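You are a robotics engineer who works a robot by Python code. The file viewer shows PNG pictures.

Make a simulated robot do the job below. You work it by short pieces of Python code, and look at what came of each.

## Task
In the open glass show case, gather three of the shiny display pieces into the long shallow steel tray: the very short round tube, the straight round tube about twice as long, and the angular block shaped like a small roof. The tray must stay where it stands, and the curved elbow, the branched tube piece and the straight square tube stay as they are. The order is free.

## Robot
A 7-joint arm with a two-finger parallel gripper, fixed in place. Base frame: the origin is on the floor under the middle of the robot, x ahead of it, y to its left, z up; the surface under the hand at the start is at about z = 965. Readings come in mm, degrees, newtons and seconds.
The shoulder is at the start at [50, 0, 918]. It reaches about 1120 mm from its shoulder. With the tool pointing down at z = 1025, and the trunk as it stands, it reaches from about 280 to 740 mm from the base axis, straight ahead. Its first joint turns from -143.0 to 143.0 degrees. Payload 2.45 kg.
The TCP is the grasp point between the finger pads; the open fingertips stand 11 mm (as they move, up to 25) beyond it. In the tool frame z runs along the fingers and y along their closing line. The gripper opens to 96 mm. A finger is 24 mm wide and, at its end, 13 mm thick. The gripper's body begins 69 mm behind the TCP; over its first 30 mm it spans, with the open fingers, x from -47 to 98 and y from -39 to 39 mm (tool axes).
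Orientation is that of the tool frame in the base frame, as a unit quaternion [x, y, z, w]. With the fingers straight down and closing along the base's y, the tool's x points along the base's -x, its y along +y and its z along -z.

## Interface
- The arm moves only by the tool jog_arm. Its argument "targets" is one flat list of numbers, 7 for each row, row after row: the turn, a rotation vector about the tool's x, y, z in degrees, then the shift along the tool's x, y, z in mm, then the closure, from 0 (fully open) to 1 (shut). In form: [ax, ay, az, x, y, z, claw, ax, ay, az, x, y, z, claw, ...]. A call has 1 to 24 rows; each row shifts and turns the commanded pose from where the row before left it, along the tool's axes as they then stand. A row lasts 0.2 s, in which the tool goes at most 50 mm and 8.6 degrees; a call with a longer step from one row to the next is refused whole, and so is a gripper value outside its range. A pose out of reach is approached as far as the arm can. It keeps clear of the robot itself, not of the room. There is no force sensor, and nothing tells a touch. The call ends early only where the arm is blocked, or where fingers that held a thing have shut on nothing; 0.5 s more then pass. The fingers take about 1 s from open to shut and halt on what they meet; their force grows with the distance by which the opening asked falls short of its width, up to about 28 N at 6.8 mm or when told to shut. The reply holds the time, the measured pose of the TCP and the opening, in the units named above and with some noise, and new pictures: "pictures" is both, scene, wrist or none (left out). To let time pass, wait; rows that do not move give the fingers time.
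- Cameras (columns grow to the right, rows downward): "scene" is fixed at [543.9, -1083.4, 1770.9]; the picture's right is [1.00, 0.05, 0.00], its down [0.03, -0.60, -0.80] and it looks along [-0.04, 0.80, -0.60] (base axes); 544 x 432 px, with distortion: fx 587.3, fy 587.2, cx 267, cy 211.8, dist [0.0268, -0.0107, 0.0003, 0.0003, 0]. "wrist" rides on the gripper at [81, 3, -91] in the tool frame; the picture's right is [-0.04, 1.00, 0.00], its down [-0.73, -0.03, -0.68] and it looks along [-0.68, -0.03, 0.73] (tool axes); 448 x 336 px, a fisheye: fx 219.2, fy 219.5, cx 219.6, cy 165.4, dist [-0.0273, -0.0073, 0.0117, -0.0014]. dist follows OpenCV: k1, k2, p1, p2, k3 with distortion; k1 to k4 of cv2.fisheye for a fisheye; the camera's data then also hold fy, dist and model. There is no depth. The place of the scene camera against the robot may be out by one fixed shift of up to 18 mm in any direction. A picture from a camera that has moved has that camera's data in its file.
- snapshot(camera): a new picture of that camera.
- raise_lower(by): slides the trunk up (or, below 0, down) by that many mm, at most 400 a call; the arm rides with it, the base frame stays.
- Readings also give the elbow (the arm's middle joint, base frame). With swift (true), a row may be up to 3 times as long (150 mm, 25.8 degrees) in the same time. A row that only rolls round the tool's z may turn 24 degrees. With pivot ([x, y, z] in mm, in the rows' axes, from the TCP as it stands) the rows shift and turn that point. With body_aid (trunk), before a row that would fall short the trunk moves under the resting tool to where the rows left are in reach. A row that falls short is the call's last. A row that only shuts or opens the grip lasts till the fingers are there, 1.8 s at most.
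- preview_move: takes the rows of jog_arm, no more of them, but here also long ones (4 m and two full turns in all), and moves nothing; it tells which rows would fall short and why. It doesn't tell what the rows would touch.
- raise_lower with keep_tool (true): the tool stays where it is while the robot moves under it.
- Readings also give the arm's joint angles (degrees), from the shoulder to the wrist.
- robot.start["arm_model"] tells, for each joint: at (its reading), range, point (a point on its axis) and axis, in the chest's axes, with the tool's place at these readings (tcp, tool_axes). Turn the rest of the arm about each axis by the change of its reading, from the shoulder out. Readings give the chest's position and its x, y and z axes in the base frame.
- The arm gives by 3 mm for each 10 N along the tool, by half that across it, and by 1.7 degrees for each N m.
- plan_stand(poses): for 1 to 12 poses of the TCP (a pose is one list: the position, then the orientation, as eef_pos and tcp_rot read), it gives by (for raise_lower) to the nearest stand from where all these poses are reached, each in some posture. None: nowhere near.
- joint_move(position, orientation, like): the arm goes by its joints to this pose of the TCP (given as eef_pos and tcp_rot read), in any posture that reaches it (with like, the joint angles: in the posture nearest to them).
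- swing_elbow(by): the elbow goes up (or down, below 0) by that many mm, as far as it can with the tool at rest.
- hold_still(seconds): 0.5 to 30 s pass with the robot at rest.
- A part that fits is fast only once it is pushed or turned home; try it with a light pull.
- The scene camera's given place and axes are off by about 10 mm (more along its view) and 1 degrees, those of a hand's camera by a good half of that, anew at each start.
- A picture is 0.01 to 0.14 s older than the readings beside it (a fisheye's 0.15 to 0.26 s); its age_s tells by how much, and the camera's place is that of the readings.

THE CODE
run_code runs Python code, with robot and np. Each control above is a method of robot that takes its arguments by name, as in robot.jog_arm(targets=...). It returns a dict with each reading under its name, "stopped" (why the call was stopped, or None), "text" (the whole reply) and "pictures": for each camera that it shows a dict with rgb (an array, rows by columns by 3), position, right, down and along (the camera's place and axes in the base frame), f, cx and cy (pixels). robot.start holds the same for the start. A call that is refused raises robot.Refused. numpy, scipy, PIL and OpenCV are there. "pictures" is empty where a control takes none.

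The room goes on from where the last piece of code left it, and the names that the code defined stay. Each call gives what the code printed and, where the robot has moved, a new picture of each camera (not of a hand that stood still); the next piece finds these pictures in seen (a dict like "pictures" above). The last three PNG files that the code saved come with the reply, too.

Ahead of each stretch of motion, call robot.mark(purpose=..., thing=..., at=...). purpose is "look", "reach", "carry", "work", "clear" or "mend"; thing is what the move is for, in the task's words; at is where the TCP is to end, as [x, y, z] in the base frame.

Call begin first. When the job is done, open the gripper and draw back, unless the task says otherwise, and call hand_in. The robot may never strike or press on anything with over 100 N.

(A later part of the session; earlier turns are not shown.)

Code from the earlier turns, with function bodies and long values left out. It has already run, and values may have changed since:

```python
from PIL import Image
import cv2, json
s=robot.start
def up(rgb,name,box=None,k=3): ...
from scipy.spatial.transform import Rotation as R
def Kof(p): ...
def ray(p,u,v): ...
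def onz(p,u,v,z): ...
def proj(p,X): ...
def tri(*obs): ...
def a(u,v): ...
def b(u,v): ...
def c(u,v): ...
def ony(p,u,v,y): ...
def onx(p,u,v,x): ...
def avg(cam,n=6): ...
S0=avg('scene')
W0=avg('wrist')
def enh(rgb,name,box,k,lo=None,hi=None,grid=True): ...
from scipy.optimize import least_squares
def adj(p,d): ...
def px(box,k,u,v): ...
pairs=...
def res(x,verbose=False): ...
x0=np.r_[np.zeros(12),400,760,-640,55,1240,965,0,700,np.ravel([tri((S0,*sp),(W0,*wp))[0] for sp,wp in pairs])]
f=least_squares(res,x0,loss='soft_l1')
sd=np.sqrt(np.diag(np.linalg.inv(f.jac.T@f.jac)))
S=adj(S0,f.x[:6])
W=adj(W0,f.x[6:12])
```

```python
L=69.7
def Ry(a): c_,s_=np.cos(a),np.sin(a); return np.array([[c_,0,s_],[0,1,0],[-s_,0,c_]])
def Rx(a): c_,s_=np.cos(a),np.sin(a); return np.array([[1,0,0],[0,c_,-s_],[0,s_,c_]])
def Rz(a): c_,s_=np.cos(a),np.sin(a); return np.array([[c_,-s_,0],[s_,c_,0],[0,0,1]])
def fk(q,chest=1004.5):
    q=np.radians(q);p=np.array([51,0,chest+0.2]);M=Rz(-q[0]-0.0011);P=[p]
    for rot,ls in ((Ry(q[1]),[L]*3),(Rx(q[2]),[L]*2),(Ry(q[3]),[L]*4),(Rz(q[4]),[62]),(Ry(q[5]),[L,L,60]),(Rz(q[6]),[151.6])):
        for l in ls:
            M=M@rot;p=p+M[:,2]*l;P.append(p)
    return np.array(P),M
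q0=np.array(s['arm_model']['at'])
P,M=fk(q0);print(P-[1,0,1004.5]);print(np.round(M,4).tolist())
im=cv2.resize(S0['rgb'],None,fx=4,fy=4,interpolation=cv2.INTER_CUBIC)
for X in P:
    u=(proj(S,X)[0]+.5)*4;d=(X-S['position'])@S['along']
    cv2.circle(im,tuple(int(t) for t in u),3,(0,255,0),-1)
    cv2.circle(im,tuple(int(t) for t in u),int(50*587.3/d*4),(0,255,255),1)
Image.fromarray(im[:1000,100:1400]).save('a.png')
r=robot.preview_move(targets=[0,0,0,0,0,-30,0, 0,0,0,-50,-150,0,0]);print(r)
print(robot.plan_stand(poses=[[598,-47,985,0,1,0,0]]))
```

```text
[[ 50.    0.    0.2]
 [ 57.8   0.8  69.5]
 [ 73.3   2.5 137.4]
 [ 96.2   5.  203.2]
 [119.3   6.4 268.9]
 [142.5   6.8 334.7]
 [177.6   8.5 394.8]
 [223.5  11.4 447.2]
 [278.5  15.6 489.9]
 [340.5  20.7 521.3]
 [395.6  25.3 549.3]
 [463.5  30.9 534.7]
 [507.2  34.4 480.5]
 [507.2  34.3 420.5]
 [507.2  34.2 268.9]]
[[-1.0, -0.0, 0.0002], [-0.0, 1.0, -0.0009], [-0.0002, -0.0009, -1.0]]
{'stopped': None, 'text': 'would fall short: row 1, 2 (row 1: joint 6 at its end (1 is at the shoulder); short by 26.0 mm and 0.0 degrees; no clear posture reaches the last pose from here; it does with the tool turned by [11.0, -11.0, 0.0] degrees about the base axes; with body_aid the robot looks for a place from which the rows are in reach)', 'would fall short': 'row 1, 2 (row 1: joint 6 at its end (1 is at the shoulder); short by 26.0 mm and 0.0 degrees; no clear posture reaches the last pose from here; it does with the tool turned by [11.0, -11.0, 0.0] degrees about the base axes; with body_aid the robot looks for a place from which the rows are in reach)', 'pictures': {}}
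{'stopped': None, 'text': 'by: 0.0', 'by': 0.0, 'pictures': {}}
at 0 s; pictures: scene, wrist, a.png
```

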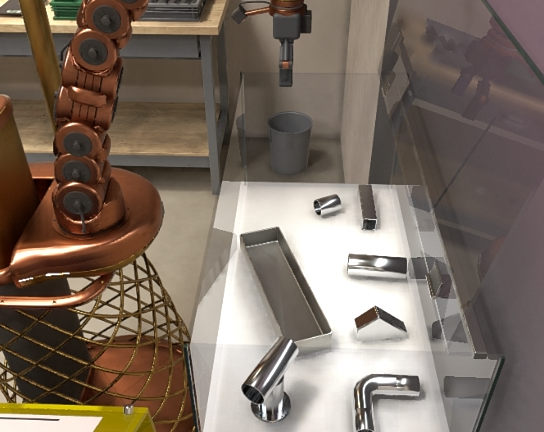

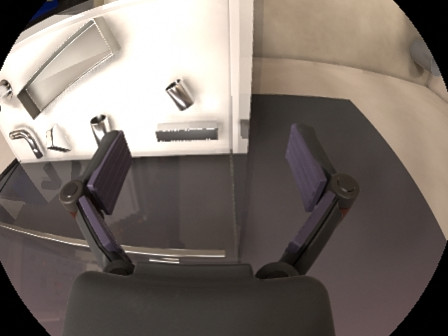

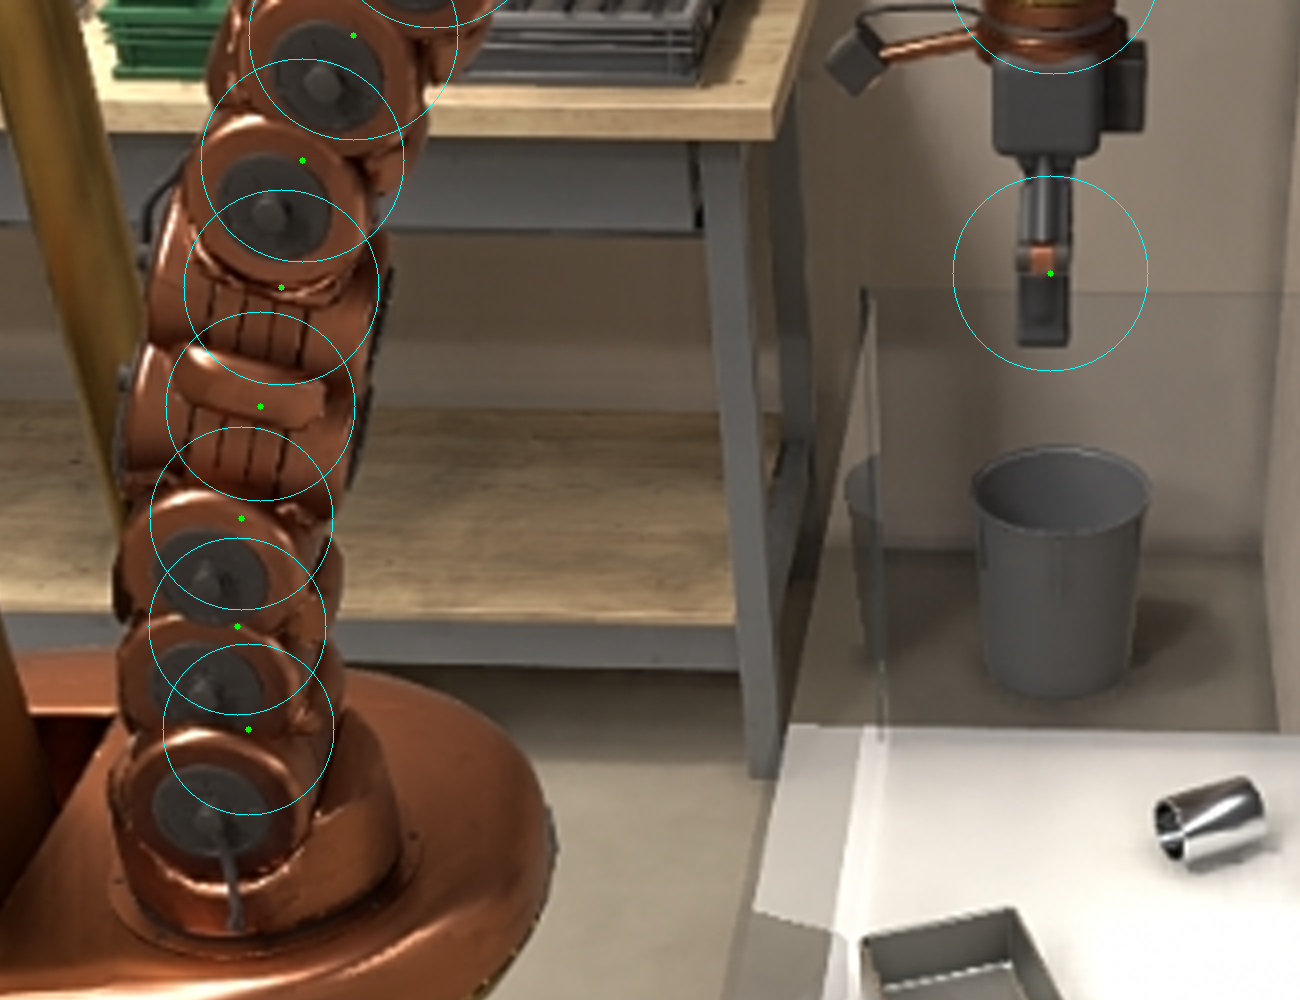

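```python
zf=966
def cS(u,v): return (S,)+c(u,v)[1:]
def w6(u,v): return (W,)+px((0,0),6,u,v)
print('short open end centre',tri(cS(486,237),w6(1040,510)), 'other', onz(*cS(588,207),983),onz(*w6(1128,635),983))
print('short corners',[onz(*w6(*t),983) for t in ((992,540),(1088,473),(1170,610),(1087,664))])
print('long open end',tri(cS(643,525),w6(592,715)),[onz(*cS(*t),986) for t in ((645,468),(640,580),(933,488),(932,596))])
print('roof',[onz(*cS(*t),zf) for t in ((688,905),(935,888))],[onz(*w6(*t),zf) for t in ((345,738),(428,900))])
print('roof eaves',[ony(*cS(*t),y) for t,y in (((686,848),-412),((935,860),-402),((672,797),-386),((918,812),-376))])
print('tray', [onz(*w6(*t),1006) for t in ((557,115),(678,325),(203,718),(102,575))])
print('tray floor', [onz(*cS(*t),zf+2) for t in ((125,435),(288,405))],onz(*w6(160,540),zf+2),onz(*w6(245,667),zf+2))
print('tee base',onz(*cS(255,1235),zf+3),'top',ony(*cS(345,920),-490),ony(*cS(165,1170),-590))
print('elbow',[onz(*cS(*t),zf+16) for t in ((998,1130),(720,1130),(722,1360))])
```

```text
short open end centre (array([579. , -51.9, 985.9]), [0.1, 0.1]) other [625.4 -23.9 983. ] [626.7 -29.6 983. ]
short corners [array([588.9, -69.6, 983. ]), array([568.8, -36.1, 983. ]), array([618.4, -15. , 983. ]), array([636.7, -44.5, 983. ])]
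long open end (array([ 637. , -236.3,  985.2]), [0.2, 0.2]) [array([ 639.9, -203.4,  986. ]), array([ 634.1, -268.1,  986. ]), array([ 752.8, -210.9,  986. ]), array([ 743.9, -272.4,  986. ])]
roof [array([ 643.7, -409.6,  966. ]), array([ 730.3, -398.2,  966. ])] [array([ 639.5, -388.7,  966. ]), array([ 731.5, -384.7,  966. ])]
roof eaves [array([ 640.3, -412. ,  998. ]), array([ 727.3, -402. ,  984.8]), array([ 637.6, -386. ,  994.7]), array([ 725.6, -376. ,  980.1])]
tray [array([ 421.1, -175.7, 1006. ]), array([ 496. , -148.8, 1006. ]), array([ 595.8, -427.8, 1006. ]), array([ 519.7, -454.9, 1006. ])]
tray floor [array([ 427.8, -170.5,  968. ]), array([ 495. , -148.7,  968. ])] [ 523.9 -454.5  968. ] [ 593.8 -431.4  968. ]
tee base [ 499.1 -549.5  969. ] top [ 525.  -490.  1048.2] [ 476. -590. 1058.]
elbow [array([ 732.4, -509.9,  982. ]), array([ 644.9, -513.9,  982. ]), array([ 638.9, -594.2,  982. ])]
at 0 s; pictures: none, as the robot has not moved
```

```python
for t in ((232,128),(170,130),(232,192),(505,300),(720,300),(812,262),(812,85),(475,90),(775,60),(490,10),(750,10)):
    X=ony(S,*px((210,0),8,*t),30);print(t,np.round([506.8-X[0],1272-X[2]]))
LO=np.array([-141,-24,-36,-17,-164,-39,-172.]);HI=np.array([141,37,36,37,164,39,172.])
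def ori(yaw,lean=0,side=0):
    # yaw: heading of the tool's -x (0 at the start); lean>0: fingertips point along that heading
    return Rz(np.radians(yaw))@Rx(np.radians(side))@Ry(np.radians(-lean))@np.diag([-1.,1,-1])
def ik(p,M,qi,chest,j3=None,w=0.003):
    def r(q):
        P,N=fk(q,chest)
        e=[P[-1]-p,300*R.from_matrix(N@M.T).as_rotvec(),w*(q-qi)]
        if j3 is not None:e.append([q[2]-j3])
        return np.concatenate(e)
    f=least_squares(r,np.clip(qi,LO+1e-3,HI-1e-3),bounds=(LO,HI),max_nfev=60)
    return f.x,np.linalg.norm(f.fun[:6])
BOX=dict(front=([410,-668,900],[416,58,1253]),left=([410,52,900],[760,58,1253]),right=([410,-668,900],[760,-662,1253]),back=([754,-668,900],[760,58,1253]),strip=([690,-668,1240],[760,58,1275]),lid=([705,-668,1275],[760,58,1560]))
def dbox(X,b): return np.linalg.norm(np.maximum(0,np.maximum(np.array(b[0])-X,X-np.array(b[1]))),axis=1)
RAD=np.array([65,63,61,59,57,55,53,51,50,48,47,45,44,40])
def spheres(q,chest):
    P,M=fk(q,chest);X=[];r=[];n=[]
    for i in range(13):
        for t in (0,.33,.67): X.append(P[i]*(1-t)+P[i+1]*t);r.append(RAD[i]);n.append('a%d'%i)
    for l,rr,nm in (([0,0,-150],40,'fl'),([0,0,-125],42,'body'),([-8,15,-95],38,'body'),([-8,-15,-95],38,'body'),([92,3,-103],20,'cam')):
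        X.append(P[-1]+M@np.array(l));r.append(rr);n.append(nm)
    return np.array(X),np.array(r),n
def clear(q,chest):
    X,r,n=spheres(q,chest);o={}
    for k,b_ in BOX.items():
        d=dbox(X,b_)-r;i=d.argmin();o[k]=(round(d[i]),n[i])
    o['camz']=(round(X[-1][2]-20-966),'cam')
    return o
def short_(o,lim=70): return {k:v for k,v in o.items() if v[0]<lim}
def scan(name,p,yaw,leans,chests=(1066,),j3s=(-15,0,15),side=0):
    print(name,p,yaw)
    for ch in chests:
      for le in leans:
        for j3 in j3s:
            az=np.degrees(np.arctan2(p[1],p[0]-50))
            q,e=ik(np.array(p,float),ori(yaw,le,side),np.array([-az,12,j3,22,0,15,np.clip(((az-yaw+180)%360)-180,-170,170)]),ch,j3)
            print('  ',ch,le,q,round(e,1),short_(clear(q,ch)))
scan('short',[603,-41,990],27,(0,15),chests=(1004,1066),j3s=(0,))
scan('long',[685,-238,992],-3,(15,25,35))
scan('roof',[678,-394,1005],7,(15,25,35,45))
```

```text
(232, 128) [  93. -109.]
(170, 130) [ 108. -108.]
(232, 192) [ 93. -93.]
(505, 300) [ 27. -67.]
(720, 300) [-25. -67.]
(812, 262) [-47. -77.]
(812, 85) [ -46. -120.]
(475, 90) [  34. -118.]
(775, 60) [ -37. -125.]
(490, 10) [  30. -137.]
(750, 10) [ -31. -137.]
short [603, -41, 990] 27
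   1004 0 [  4.2  11.7  -0.   19.2   0.   22.6 -31.2] 0.0 {'front': (49, 'a8'), 'left': (38, 'body'), 'strip': (51, 'a12')}
   1004 15 [  8.7   9.    0.   23.9  12.1  15.3 -43.3] 0.0 {'front': (29, 'a9'), 'left': (49, 'body')}
   1066 0 [  4.2  13.   -0.   20.8   0.   19.3 -31.2] 0.0 {'left': (38, 'body'), 'strip': (51, 'a11')}
   1066 15 [  8.6  10.6   0.   25.3  14.9  11.9 -47. ] 0.0 {'front': (44, 'a9'), 'left': (49, 'body')}
long [685, -238, 992] -3
   1066 15 [ 41.2  16.2 -15.   15.1  27.9  18.3 -26.2] 0.0 {'front': (44, 'a8'), 'back': (47, 'body'), 'strip': (30, 'a12'), 'lid': (60, 'a11')}
   1066 15 [ 22.6  16.4   0.   16.3   6.4  17.1 -23.1] 0.0 {'front': (52, 'a8'), 'back': (47, 'body'), 'strip': (30, 'a12'), 'lid': (59, 'a11')}
   1066 15 [  4.1  16.2  15.   15.  -15.6  18.1 -19.1] 0.0 {'front': (41, 'a8'), 'back': (47, 'body'), 'strip': (30, 'a12'), 'lid': (60, 'a11')}
   1066 25 [ 40.1  14.2 -15.   19.3  45.2  12.8 -43. ] 0.0 {'front': (36, 'a8'), 'back': (63, 'body'), 'strip': (66, 'a12'), 'camz': (60, 'cam')}
   1066 25 [ 24.2  14.6   0.   20.2  16.4  11.  -33.3] 0.0 {'front': (39, 'a9'), 'back': (63, 'body'), 'strip': (66, 'a12'), 'camz': (60, 'cam')}
   1066 25 [  8.3  14.2  15.   19.2 -15.9  11.6 -19.6] 0.0 {'front': (29, 'a9'), 'back': (63, 'body'), 'strip': (66, 'a12'), 'camz': (60, 'cam')}
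   1066 35 [ 39.   12.9 -15.   22.9  76.8   9.5 -74.2] 0.0 {'front': (12, 'a9'), 'camz': (38, 'cam')}
   1066 35 [ 25.8  13.5   0.   23.5  45.9   6.  -63.5] 0.0 {'front': (11, 'a9'), 'camz': (38, 'cam')}
   1066 35 [ 12.6  13.1  15.   22.8 -11.5   5.3 -25.6] 0.0 {'front': (0, 'a9'), 'camz': (38, 'cam')}
roof [678, -394, 1005] 7
   1066 15 [ 58.6  22.7 -15.    4.5  20.   26.4 -38.1] 0.0 {'front': (-13, 'a8'), 'back': (53, 'body'), 'strip': (29, 'a12'), 'lid': (61, 'a12')}
   1066 15 [ 36.2  21.5   0.    7.6  10.6  24.8 -45.1] 0.0 {'front': (5, 'a7'), 'back': (53, 'body'), 'strip': (29, 'a12'), 'lid': (60, 'a11')}
   1066 15 [ 13.8  22.5  15.    4.8   0.3  27.  -49.9] 0.0 {'front': (-15, 'a7'), 'back': (53, 'body'), 'strip': (29, 'a12'), 'lid': (60, 'a11')}
   1066 25 [ 59.7  19.6 -15.   10.1  34.9  20.2 -50.9] 0.0 {'front': (2, 'a8'), 'back': (69, 'body'), 'strip': (66, 'a12')}
   1066 25 [ 38.9  19.3   0.   12.   21.   19.3 -54.7] 0.0 {'front': (13, 'a8'), 'back': (69, 'body'), 'strip': (66, 'a12')}
   1066 25 [ 18.2  19.6  15.   10.1   5.5  20.7 -55.5] 0.0 {'front': (5, 'a8'), 'back': (69, 'body'), 'strip': (66, 'a12')}
   1066 35 [ 60.6  18.  -15.   14.   54.2  16.4 -69.4] 0.0 {'front': (-10, 'a9'), 'camz': (51, 'cam')}
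   1066 35 [ 41.7  18.    0.   15.4  36.9  15.3 -70.6] 0.0 {'front': (-5, 'a9'), 'camz': (51, 'cam')}
   1066 35 [ 22.8  18.   15.   13.9  16.3  15.9 -66.9] 0.0 {'front': (-12, 'a9'), 'camz': (51, 'cam')}
   1066 45 [ 61.6  17.2 -15.   17.   77.3  15.  -92.5] 0.0 {'front': (-39, 'a9'), 'camz': (27, 'cam')}
   1066 45 [ 44.4  17.5   0.   18.   58.9  13.4 -93.3] 0.0 {'front': (-38, 'a9'), 'camz': (27, 'cam')}
   1066 45 [ 27.2  17.3  15.   16.8  34.6  13.  -86.2] 0.0 {'front': (-45, 'a9'), 'camz': (27, 'cam')}
at 0 s; pictures: none, as the robot has not moved
```

```python
enh(W0['rgb'],'a.png',(270,110,380,290),7,20,160)
enh(W0['rgb'],'b.png',(45,115,155,295),7,20,160)
TC=np.array([508.2,-301.8,0]);TD=np.array([.335,-.942,0])
for sd_ in (0,-8,8):
    print('side',sd_,ori(-70.4,0,sd_)[:,2]*100)
    scan('short slot',TC-109*TD+[0,0,1003],-70.4,(0,10),j3s=(0,),side=sd_)
    scan('mid slot',TC-16*TD+[0,0,1005],-70.4,(10,15,22),j3s=(0,),side=sd_)
    scan('near slot',TC+88*TD+[0,0,1010],-70.4,(15,22),j3s=(0,),side=sd_)
    scan('roof',[668,-396,1018],7,(15,20,25),j3s=(0,),side=sd_)
```

```text
side 0 [   0.    0. -100.]
short slot [ 471.7 -199.1 1003. ] -70.4
   1066 0 [25.3  8.5  0.  26.6 -0.  16.  45.1] 0.0 {'front': (0, 'a11')}
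   1066 10 [ 20.6   7.2  -0.   28.8 -12.6  12.4  59.4] 0.0 {'front': (-14, 'a11')}
mid slot [ 502.8 -286.7 1005. ] -70.4
   1066 10 [28.8 10.2 -0.  24.5 -9.5 14.7 47.9] 0.0 {'front': (14, 'a10')}
   1066 15 [ 26.9   9.5  -0.   25.8 -16.7  12.7  55.7] 0.0 {'front': (6, 'a10')}
   1066 22 [ 24.1   8.8  -0.   27.6 -31.2  10.5  71.4] 0.0 {'front': (-6, 'a10')}
near slot [ 537.7 -384.7 1010. ] -70.4
   1066 15 [ 34.2  13.3  -0.   20.  -11.8  16.1  43.1] 0.0 {'front': (31, 'a10')}
   1066 22 [ 32.2  12.3  -0.   22.2 -21.8  12.9  53.4] 0.0 {'front': (20, 'a10')}
roof [668, -396, 1018] 7
   1066 15 [ 36.8  20.7   0.    8.1  10.7  24.9 -45.7] 0.0 {'front': (18, 'a7'), 'back': (63, 'body'), 'strip': (34, 'a12'), 'lid': (61, 'a12')}
   1066 20 [ 38.2  19.6   0.   10.4  15.4  22.  -49.9] 0.0 {'front': (25, 'a8'), 'strip': (53, 'a12')}
   1066 25 [ 39.6  18.6   0.   12.4  21.2  19.5 -55.3] 0.0 {'front': (23, 'a8'), 'strip': (69, 'a12')}
side -8 [-13.1  -4.7 -99. ]
short slot [ 471.7 -199.1 1003. ] -70.4
   1066 0 [22.   9.8 -0.  24.8 -6.3 19.3 52. ] 0.0 {'front': (19, 'body')}
   1066 10 [ 17.4   8.5  -0.   27.  -17.3  16.1  64. ] 0.0 {'front': (13, 'body')}
mid slot [ 502.8 -286.7 1005. ] -70.4
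   1066 10 [ 25.5  11.4  -0.   22.8 -15.7  18.1  53.3] 0.0 {'front': (38, 'a10')}
   1066 15 [ 23.7  10.7  -0.   24.1 -21.9  16.2  59.8] 0.0 {'front': (30, 'a10')}
   1066 22 [ 21.   10.   -0.   25.9 -33.1  14.1  71.8] 0.0 {'front': (17, 'a10')}
near slot [ 537.7 -384.7 1010. ] -70.4
   1066 15 [ 31.1  14.5  -0.   18.3 -18.4  19.3  47.3] 0.0 {'front': (49, 'a9')}
   1066 22 [ 29.1  13.4  -0.   20.6 -27.2  16.2  56.3] 0.0 {'front': (40, 'a9')}
roof [668, -396, 1018] 7
   1066 15 [ 34.2  18.9   0.   11.2   4.5  20.6 -43.9] 0.0 {'front': (35, 'a8'), 'back': (65, 'body'), 'strip': (38, 'a12'), 'lid': (65, 'a12')}
   1066 20 [ 35.7  18.    0.   13.2   9.7  17.9 -48.6] 0.0 {'front': (34, 'a8'), 'strip': (56, 'a12')}
   1066 25 [ 37.2  17.2   0.   14.9  16.4  15.5 -55.1] 0.0 {'front': (29, 'a9')}
side 8 [ 13.1   4.7 -99. ]
short slot [ 471.7 -199.1 1003. ] -70.4
   1066 0 [28.9  7.4  0.  28.4  9.5 13.1 34.3] 0.0 {'front': (-31, 'a11')}
   1066 10 [24.2  6.1 -0.  30.6 -3.9  8.9 50.1] 0.0 {'front': (-44, 'a11')}
mid slot [ 502.8 -286.7 1005. ] -70.4
   1066 10 [32.4  9.2 -0.  26.2  0.1 11.6 38.6] 0.0 {'front': (-14, 'a11')}
   1066 15 [30.4  8.6 -0.  27.5 -7.7  9.3 47.3] 0.0 {'front': (-21, 'a11')}
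   1066 22 [ 27.5   7.9  -0.   29.2 -27.7   6.7  68.9] 0.0 {'front': (-33, 'a11')}
near slot [ 537.7 -384.7 1010. ] -70.4
   1066 15 [37.5 12.4 -0.  21.7 -2.5 13.1 35.5] 0.0 {'front': (5, 'a10')}
   1066 22 [ 35.4  11.5  -0.   23.7 -13.1   9.6  46.7] 0.0 {'front': (-6, 'a10')}
roof [668, -396, 1018] 7
   1066 15 [ 39.3  23.2   0.    4.2  16.3  29.7 -45. ] 0.0 {'front': (-11, 'a7'), 'back': (61, 'body'), 'strip': (31, 'a12'), 'lid': (59, 'a12')}
   1066 20 [ 40.6  21.6   0.    7.2  20.3  26.3 -48.9] 0.0 {'front': (6, 'a8'), 'back': (69, 'body'), 'strip': (50, 'a12')}
   1066 25 [ 41.9  20.4   0.    9.6  25.2  23.6 -53.6] 0.0 {'front': (9, 'a8'), 'strip': (67, 'a12')}
at 0 s; pictures: a.png, b.png
```

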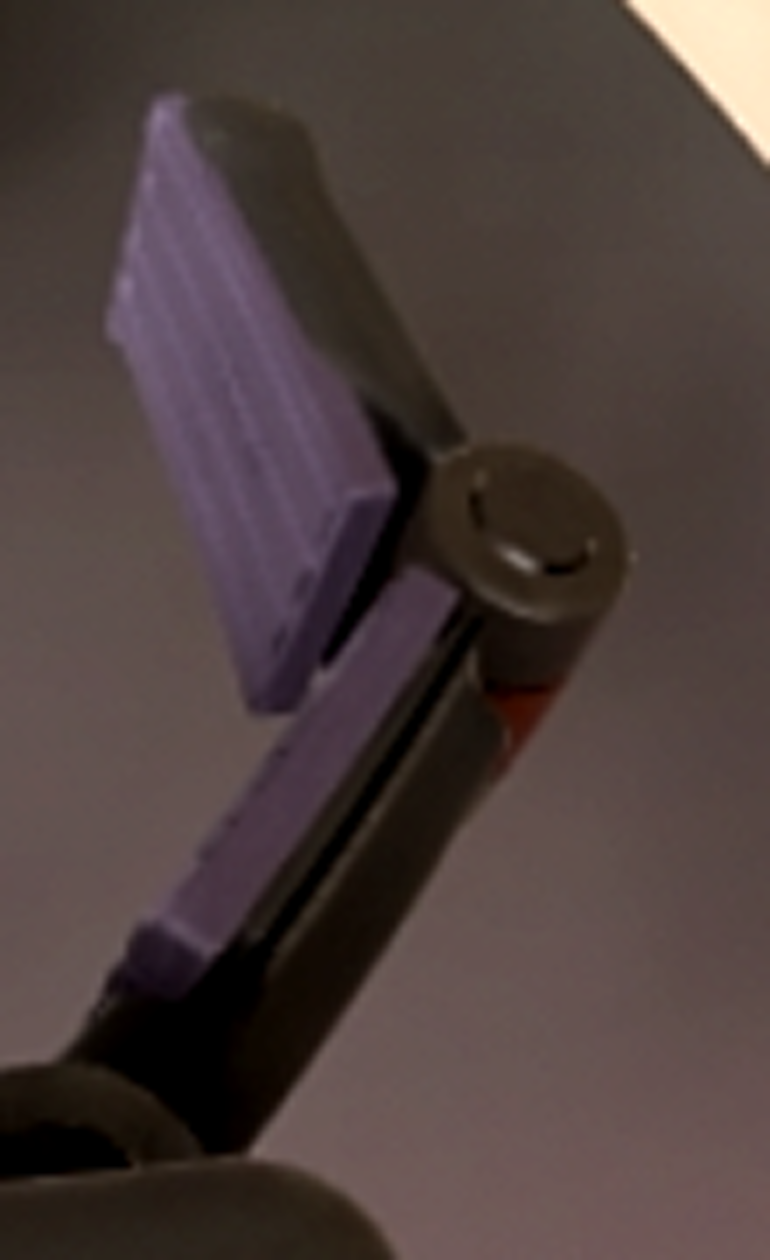

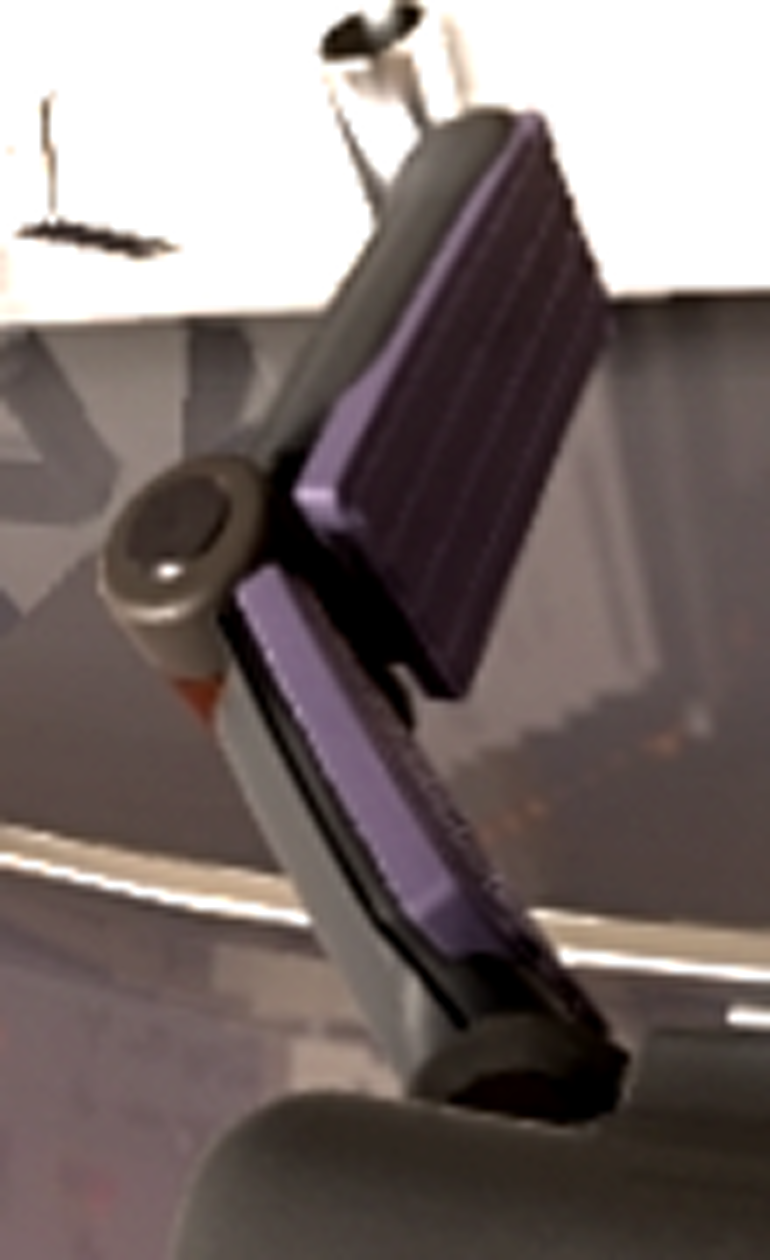

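```python
# camera in the tool frame (nominal)
P,M0=fk(q0)
WT=dict(W0);WT['position']=M0.T@(W0['position']-np.array([508.2,34.2,1273.4]))
for k in('right','down','along'): WT[k]=M0.T@W0[k]
print(WT['position'],M0.T@(W0['position']-np.array(s['eef_pos'])))
WT['position']=np.array([81.,3,-91])
rp=lambda u,v:px((270,110),7,u,v); lp=lambda u,v:px((45,115),7,u,v)
PADS=[(rp(152,98),1,1,0),(rp(104,335),-1,1,0),(rp(350,492),1,1,1),(rp(248,715),-1,1,1),(lp(545,115),1,-1,0),(lp(620,335),-1,-1,0),(lp(338,495),1,-1,1),(lp(465,703),-1,-1,1)]
def padres(Wc,w,zt,ztip): return np.concatenate([proj(Wc,[sx*w,sy*48,zt if top else ztip])[0]-uv for uv,sx,sy,top in PADS])
def r_(x): return np.concatenate([padres(adj(WT,x[:6]),*x[6:9])/.7,x[:3]/4,x[3:6]/.5,[(x[6]-11)/1,(x[8]-11)/.7]])
g=least_squares(r_,np.r_[np.zeros(6),11,-25,11]);print(np.round(g.x,2).tolist(),g.fun,np.sqrt(np.diag(np.linalg.inv(g.jac.T@g.jac))))
WC=adj(WT,g.x[:6])
for t in (rp(152,98),rp(185,95),rp(300,118),rp(330,195),rp(400,320),rp(465,440),rp(530,520),rp(630,560),rp(395,490),lp(440,125),lp(385,200),lp(255,440),lp(178,515),lp(100,570)):
    print(onx(WC,*t,11),onx(WC,*t,6))
```

```text
[ 81.1   3.2 -91.4] [ 79.7   3.4 -93.6]
[-8.52, 6.05, 2.39, -0.65, 0.73, -0.45, 11.55, -31.39, 10.93] [ 1.1  0.8  2.1 -1.5 -1.9 -0.8 -0.6  1.4 -0.7  0.1 -1.1 -1.5  0.3 -0.3
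  1.4  1.5 -2.1  1.5  0.6 -1.3  1.5 -0.9  0.6 -0.1] [0.5 0.8 1.  0.3 0.4 0.3 0.2 0.8 0.7]
[11.  48.  12.4] [ 6.  51.2 20.6]
[11.  51.1 13. ] [ 6.  54.5 21.2]
[11.  60.2  9.8] [ 6.  64.4 17.8]
[11.  58.7 -1. ] [ 6.  62.8  6.1]
[ 11.   58.6 -15.6] [ 6.  62.7 -9.7]
[ 11.   58.7 -27.4] [  6.   62.8 -22.4]
[ 11.   60.5 -34.5] [  6.   64.7 -30.1]
[ 11.   66.6 -38.3] [  6.   71.2 -34.2]
[ 11.   52.  -31.3] [  6.   55.5 -26.6]
[ 11.  -58.7  11.9] [  6.  -64.3  20.1]
[ 11.  -59.5   1.3] [  6.  -65.    8.6]
[ 11.  -58.4 -25.9] [  6.  -63.9 -20.8]
[ 11.  -61.9 -33. ] [  6.  -67.7 -28.4]
[ 11.  -66.7 -38.1] [  6.  -72.9 -34. ]
at 0 s; pictures: none, as the robot has not moved
```

```python
from scipy.spatial.transform import Slerp
from scipy.interpolate import PchipInterpolator
WT['position']=np.array([81.1,3.2,-91.4])
AXT=np.stack([WT['right'],WT['down'],WT['along']],1)
def toolpose(p):
    A=np.stack([p['right'],p['down'],p['along']],1);M=R.from_matrix(A@AXT.T).as_matrix()
    return np.array(p['position'])-M@WT['position'],M
# state: commanded [x,y,z,yaw,lean,side,width]
cur=np.array([507.5,34.1,1272.3,0,0,0,96.]);qcur=q0.copy();chest=1004.5
def path(wps,start=None,v=40,w=7,ease=True):
    A=np.array([cur if start is None else start]+[np.array(x,float) for x in wps])
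    cost=lambda A:np.array([max(np.linalg.norm(b_[:3]-a_[:3])/v,np.degrees(R.from_matrix(ori(*a_[3:6]).T@ori(*b_[3:6])).magnitude())/w,1e-6) for a_,b_ in zip(A[:-1],A[1:])])
    t=np.r_[0,np.cumsum(cost(A))];F=PchipInterpolator(t,A)
    tt=np.linspace(0,t[-1],200);u=np.r_[0,np.cumsum(cost(F(tt)))]
    n=int(np.ceil(u[-1]+(1 if ease and u[-1]>1.5 else 0)));wt=np.ones(n)
    if ease and n>2: wt[0]=wt[-1]=.5
    return F(np.interp(np.cumsum(wt)/wt.sum()*u[-1],u,tt))
def rows(pts,start=None):
    a_=cur if start is None else start;o=[]
    for b_ in pts:
        Ma=ori(*a_[3:6]);o+=list(np.degrees(R.from_matrix(Ma.T@ori(*b_[3:6])).as_rotvec()))+list(Ma.T@(b_[:3]-a_[:3]))+[float(np.clip(1-b_[6]/96,0,1))];a_=b_
    return [float(x) for x in o]
def sim(pts,q=None,ch=None,lim=60):
    q=qcur.copy() if q is None else q;ch=chest if ch is None else ch
    for b_ in pts:
        q,e=ik(b_[:3],ori(*b_[3:6]),q,ch,w=0.02)
        M=ori(*b_[3:6]);F=np.array([b_[:3]+M@np.array([sx*12,sy*(b_[6]/2+o),z]) for sx in(-1,1) for sy in(-1,1) for o,z in((13,25),(19,-30))])
        fc=min(dbox(F,bx).min() for bx in BOX.values())
        print(np.round(b_),np.round(q),round(e,1),short_(clear(q,ch),lim),'fing',round(fc))
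    return q
log=[]
def note(r):
    global qcur,chest
    qcur=np.array(r['joint angles']);chest=r['chest position'][2];P,M=fk(qcur,chest)
    print('stopped',r['stopped'],'| t',r['clock'],'eef',r['eef_pos'],'fk',P[-1],'cmd',cur,'width',r['width'],'q',qcur,'chest',chest)
    print('  rot err',np.degrees((R.from_quat(r['tcp_rot'])*R.from_matrix(ori(*cur[3:6])).inv()).as_rotvec()),short_(clear(qcur,chest)))
    if 'wrist' in r['pictures']: print('  cam tcp',toolpose(r['pictures']['wrist'])[0])
    log.append(r)
def go(pts,pictures='wrist'):
    global cur
    r=robot.jog_arm(targets=rows(pts),pictures=pictures);cur=np.array(pts[-1]);note(r)
    if r['stopped'] or 'short' in r['text']: print(r['text'])
    return r
st=cur+[0,0,62,0,0,0,0]
pts=path([[560,-45,1325,12,3,0,85],[590,-55,1250,22,3,0,75],[600,-47,1170,27,0,0,70]],start=st)
sim(pts,ch=1066.5);print(robot.preview_move(targets=rows(pts,st))['text'])
```

```text
[ 516.   17. 1334.    2.    1.    0.   94.] [-5.  7.  2. 11. -3. 39.  1.] 0.0 {} fing 59
[ 535.  -15. 1332.    6.    2.    0.   91.] [-4.  7.  3. 10. -5. 39. -7.] 0.0 {} fing 55
[ 557.  -44. 1326.   11.    3.    0.   86.] [ -3.   9.   4.   9.  -7.  39. -16.] 0.0 {} fing 62
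[ 576.  -52. 1299.   17.    3.    0.   80.] [ -2.   9.   4.   9.  -7.  37. -22.] 0.0 {} fing 54
[ 587.  -55. 1263.   21.    3.    0.   76.] [ -2.   9.   5.  11.  -8.  35. -26.] 0.0 {} fing 54
[ 594.  -54. 1226.   24.    3.    0.   73.] [ -2.  10.   5.  13.  -8.  32. -28.] 0.0 {} fing 51
[ 599.  -50. 1189.   26.    1.    0.   71.] [ -3.  10.   5.  14.  -9.  31. -30.] 0.0 {'left': (53, 'body'), 'strip': (41, 'body'), 'lid': (55, 'body')} fing 49
[ 600.  -47. 1170.   27.   -0.    0.   70.] [ -3.  10.   5.  15.  -9.  30. -30.] 0.0 {'left': (45, 'body'), 'strip': (38, 'body'), 'lid': (54, 'body')} fing 45
every row is in reach
at 0 s; pictures: scene, wrist
```

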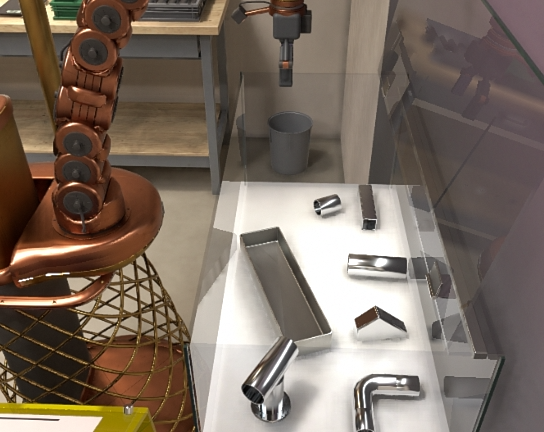

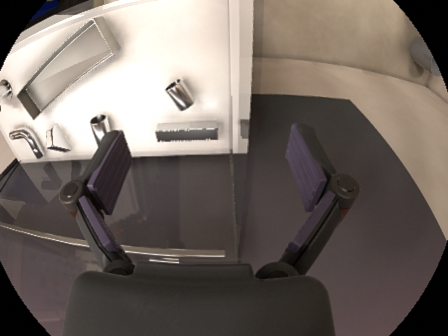

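```python
robot.mark(purpose='reach',thing='very short round tube',at=[603,-41,998])
r=robot.raise_lower(by=60);cur[2]+=r['chest position'][2]-1004.5;note(r)
W1=avg('wrist',3);S1=avg('scene',3)
assert cur[2]>1310
pts=path([[560,-45,1323,12,3,0,85],[590,-55,1250,22,3,0,75],[600,-47,1150,27,0,0,70]])
r=go(pts)
W2=avg('wrist',4);S2=avg('scene',4)
up(S2['rgb'],'a.png',None,3);up(W2['rgb'],'b.png',None,3)
```

```text
stopped None | t 1.3 eef [507.4, 34.5, 1332.0] fk [ 507.7   34.2 1332.8] cmd [ 507.5   34.1 1331.5    0.     0.     0.    96. ] width 95.8 q [-6.3  6.4  0.9 11.  -2.  38.9  4.8] chest 1063.7
  rot err [0.  0.  0.1] {}
stopped None | t 3.6 eef [599.2, -46.9, 1152.1] fk [ 601.   -47.5 1151.7] cmd [ 600.  -47. 1150.   27.    0.    0.   70.] width 70.3 q [ -2.4  10.4   5.2  15.4  -8.9  28.9 -29.7] chest 1063.7
  rot err [ 0.  -0.1  0.1] {'left': (44, 'body'), 'strip': (37, 'body'), 'lid': (57, 'body')}
  cam tcp [ 599.8  -46.  1152.1]
at 4 s; pictures: scene, wrist, a.png, b.png
```

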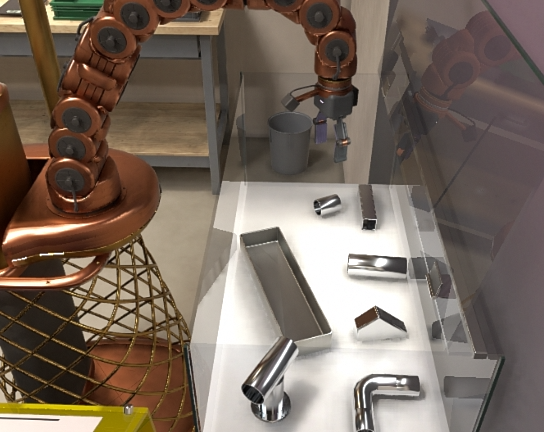

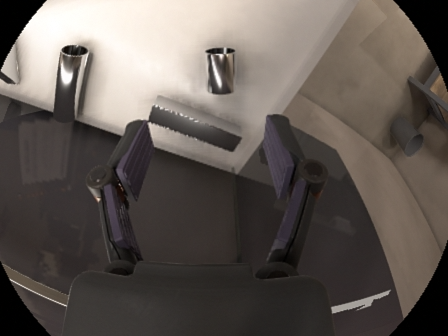

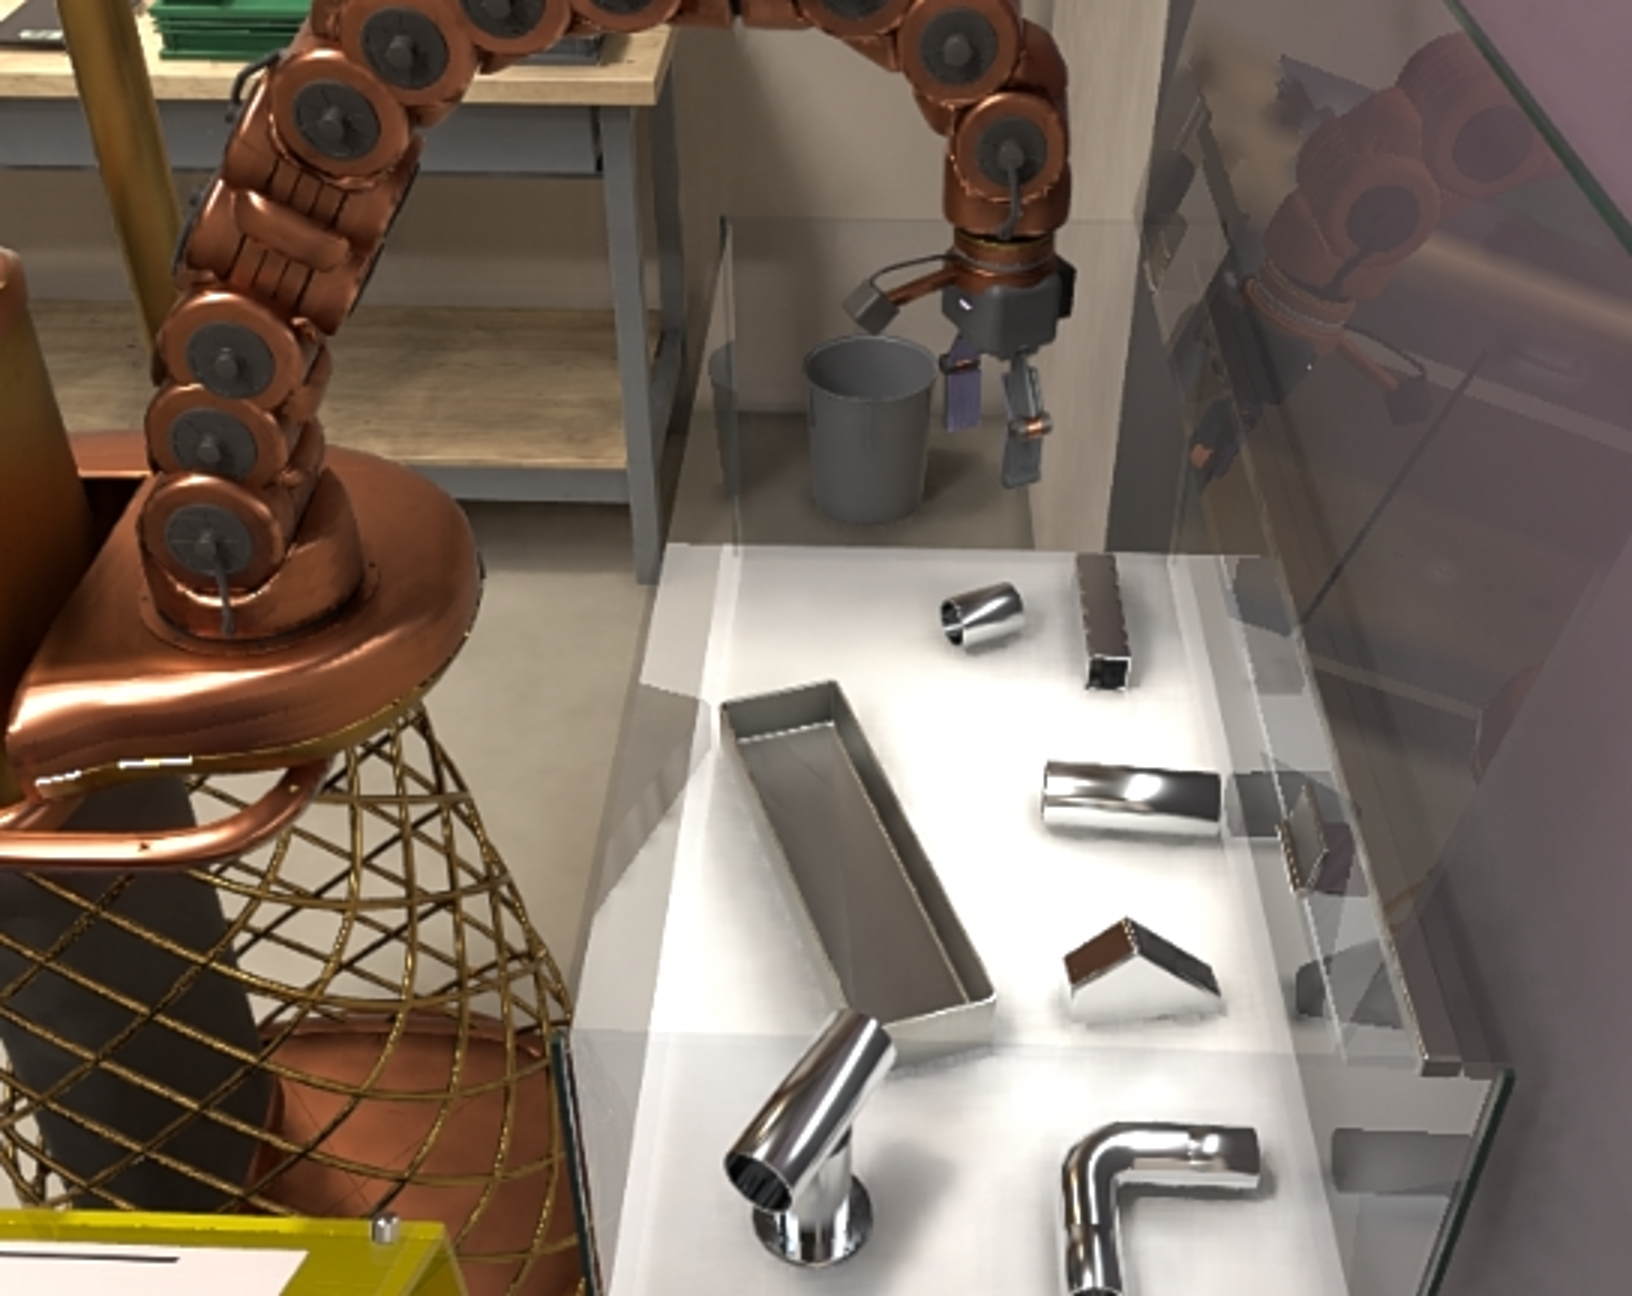

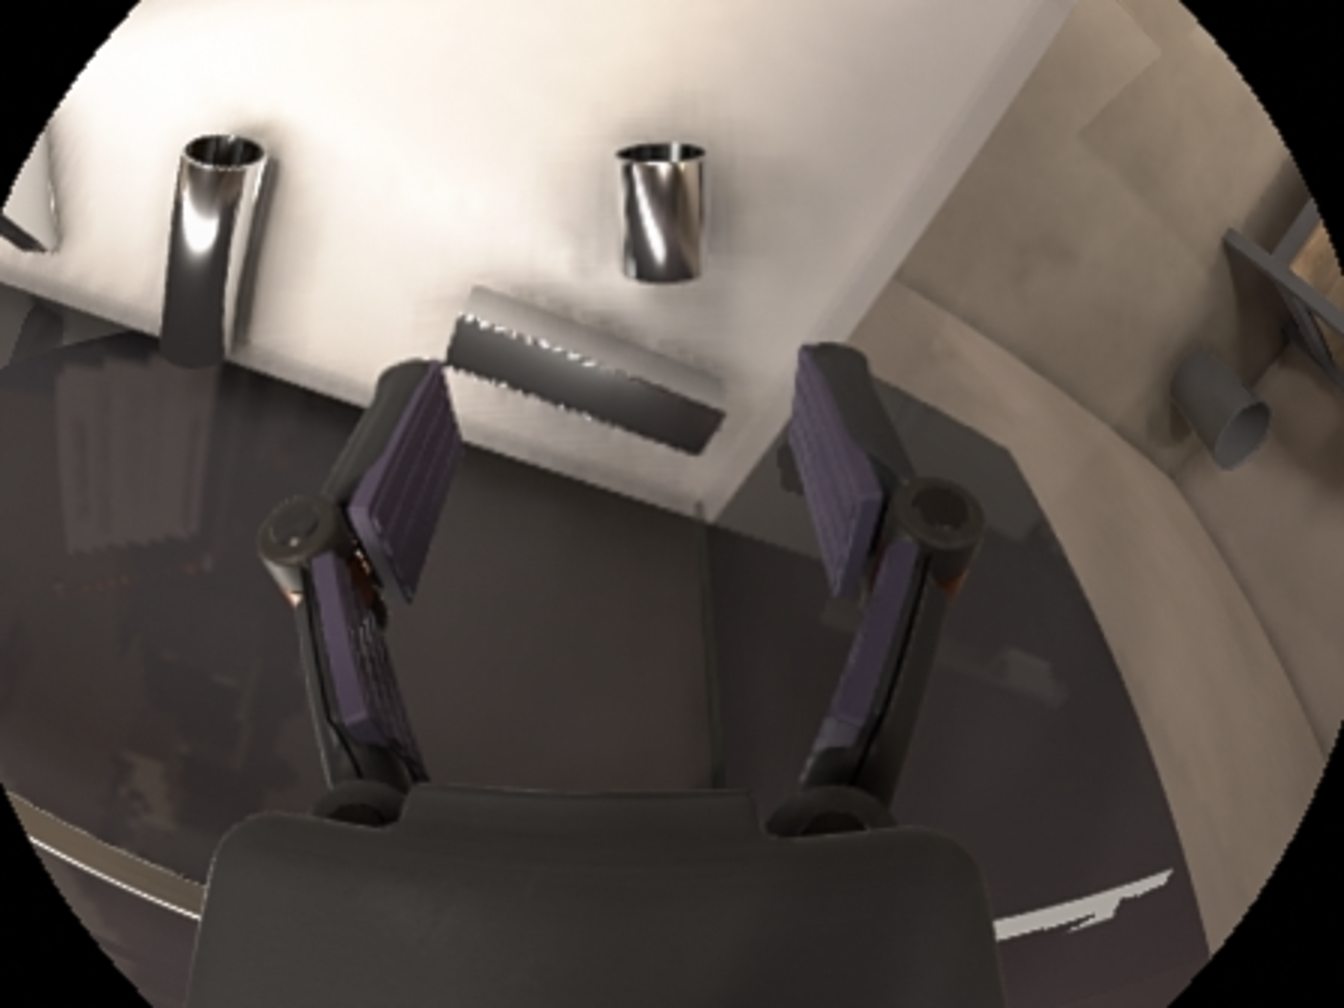

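```python
enh(W2['rgb'],'a.png',(110,30,310,210),7,10,230)
enh(W1['rgb'],'b.png',(0,0,260,180),6,0,255)
enh(S2['rgb'],'c.png',(270,0,390,230),6,0,220)
```

```text
at 4 s; pictures: a.png, b.png, c.png
```

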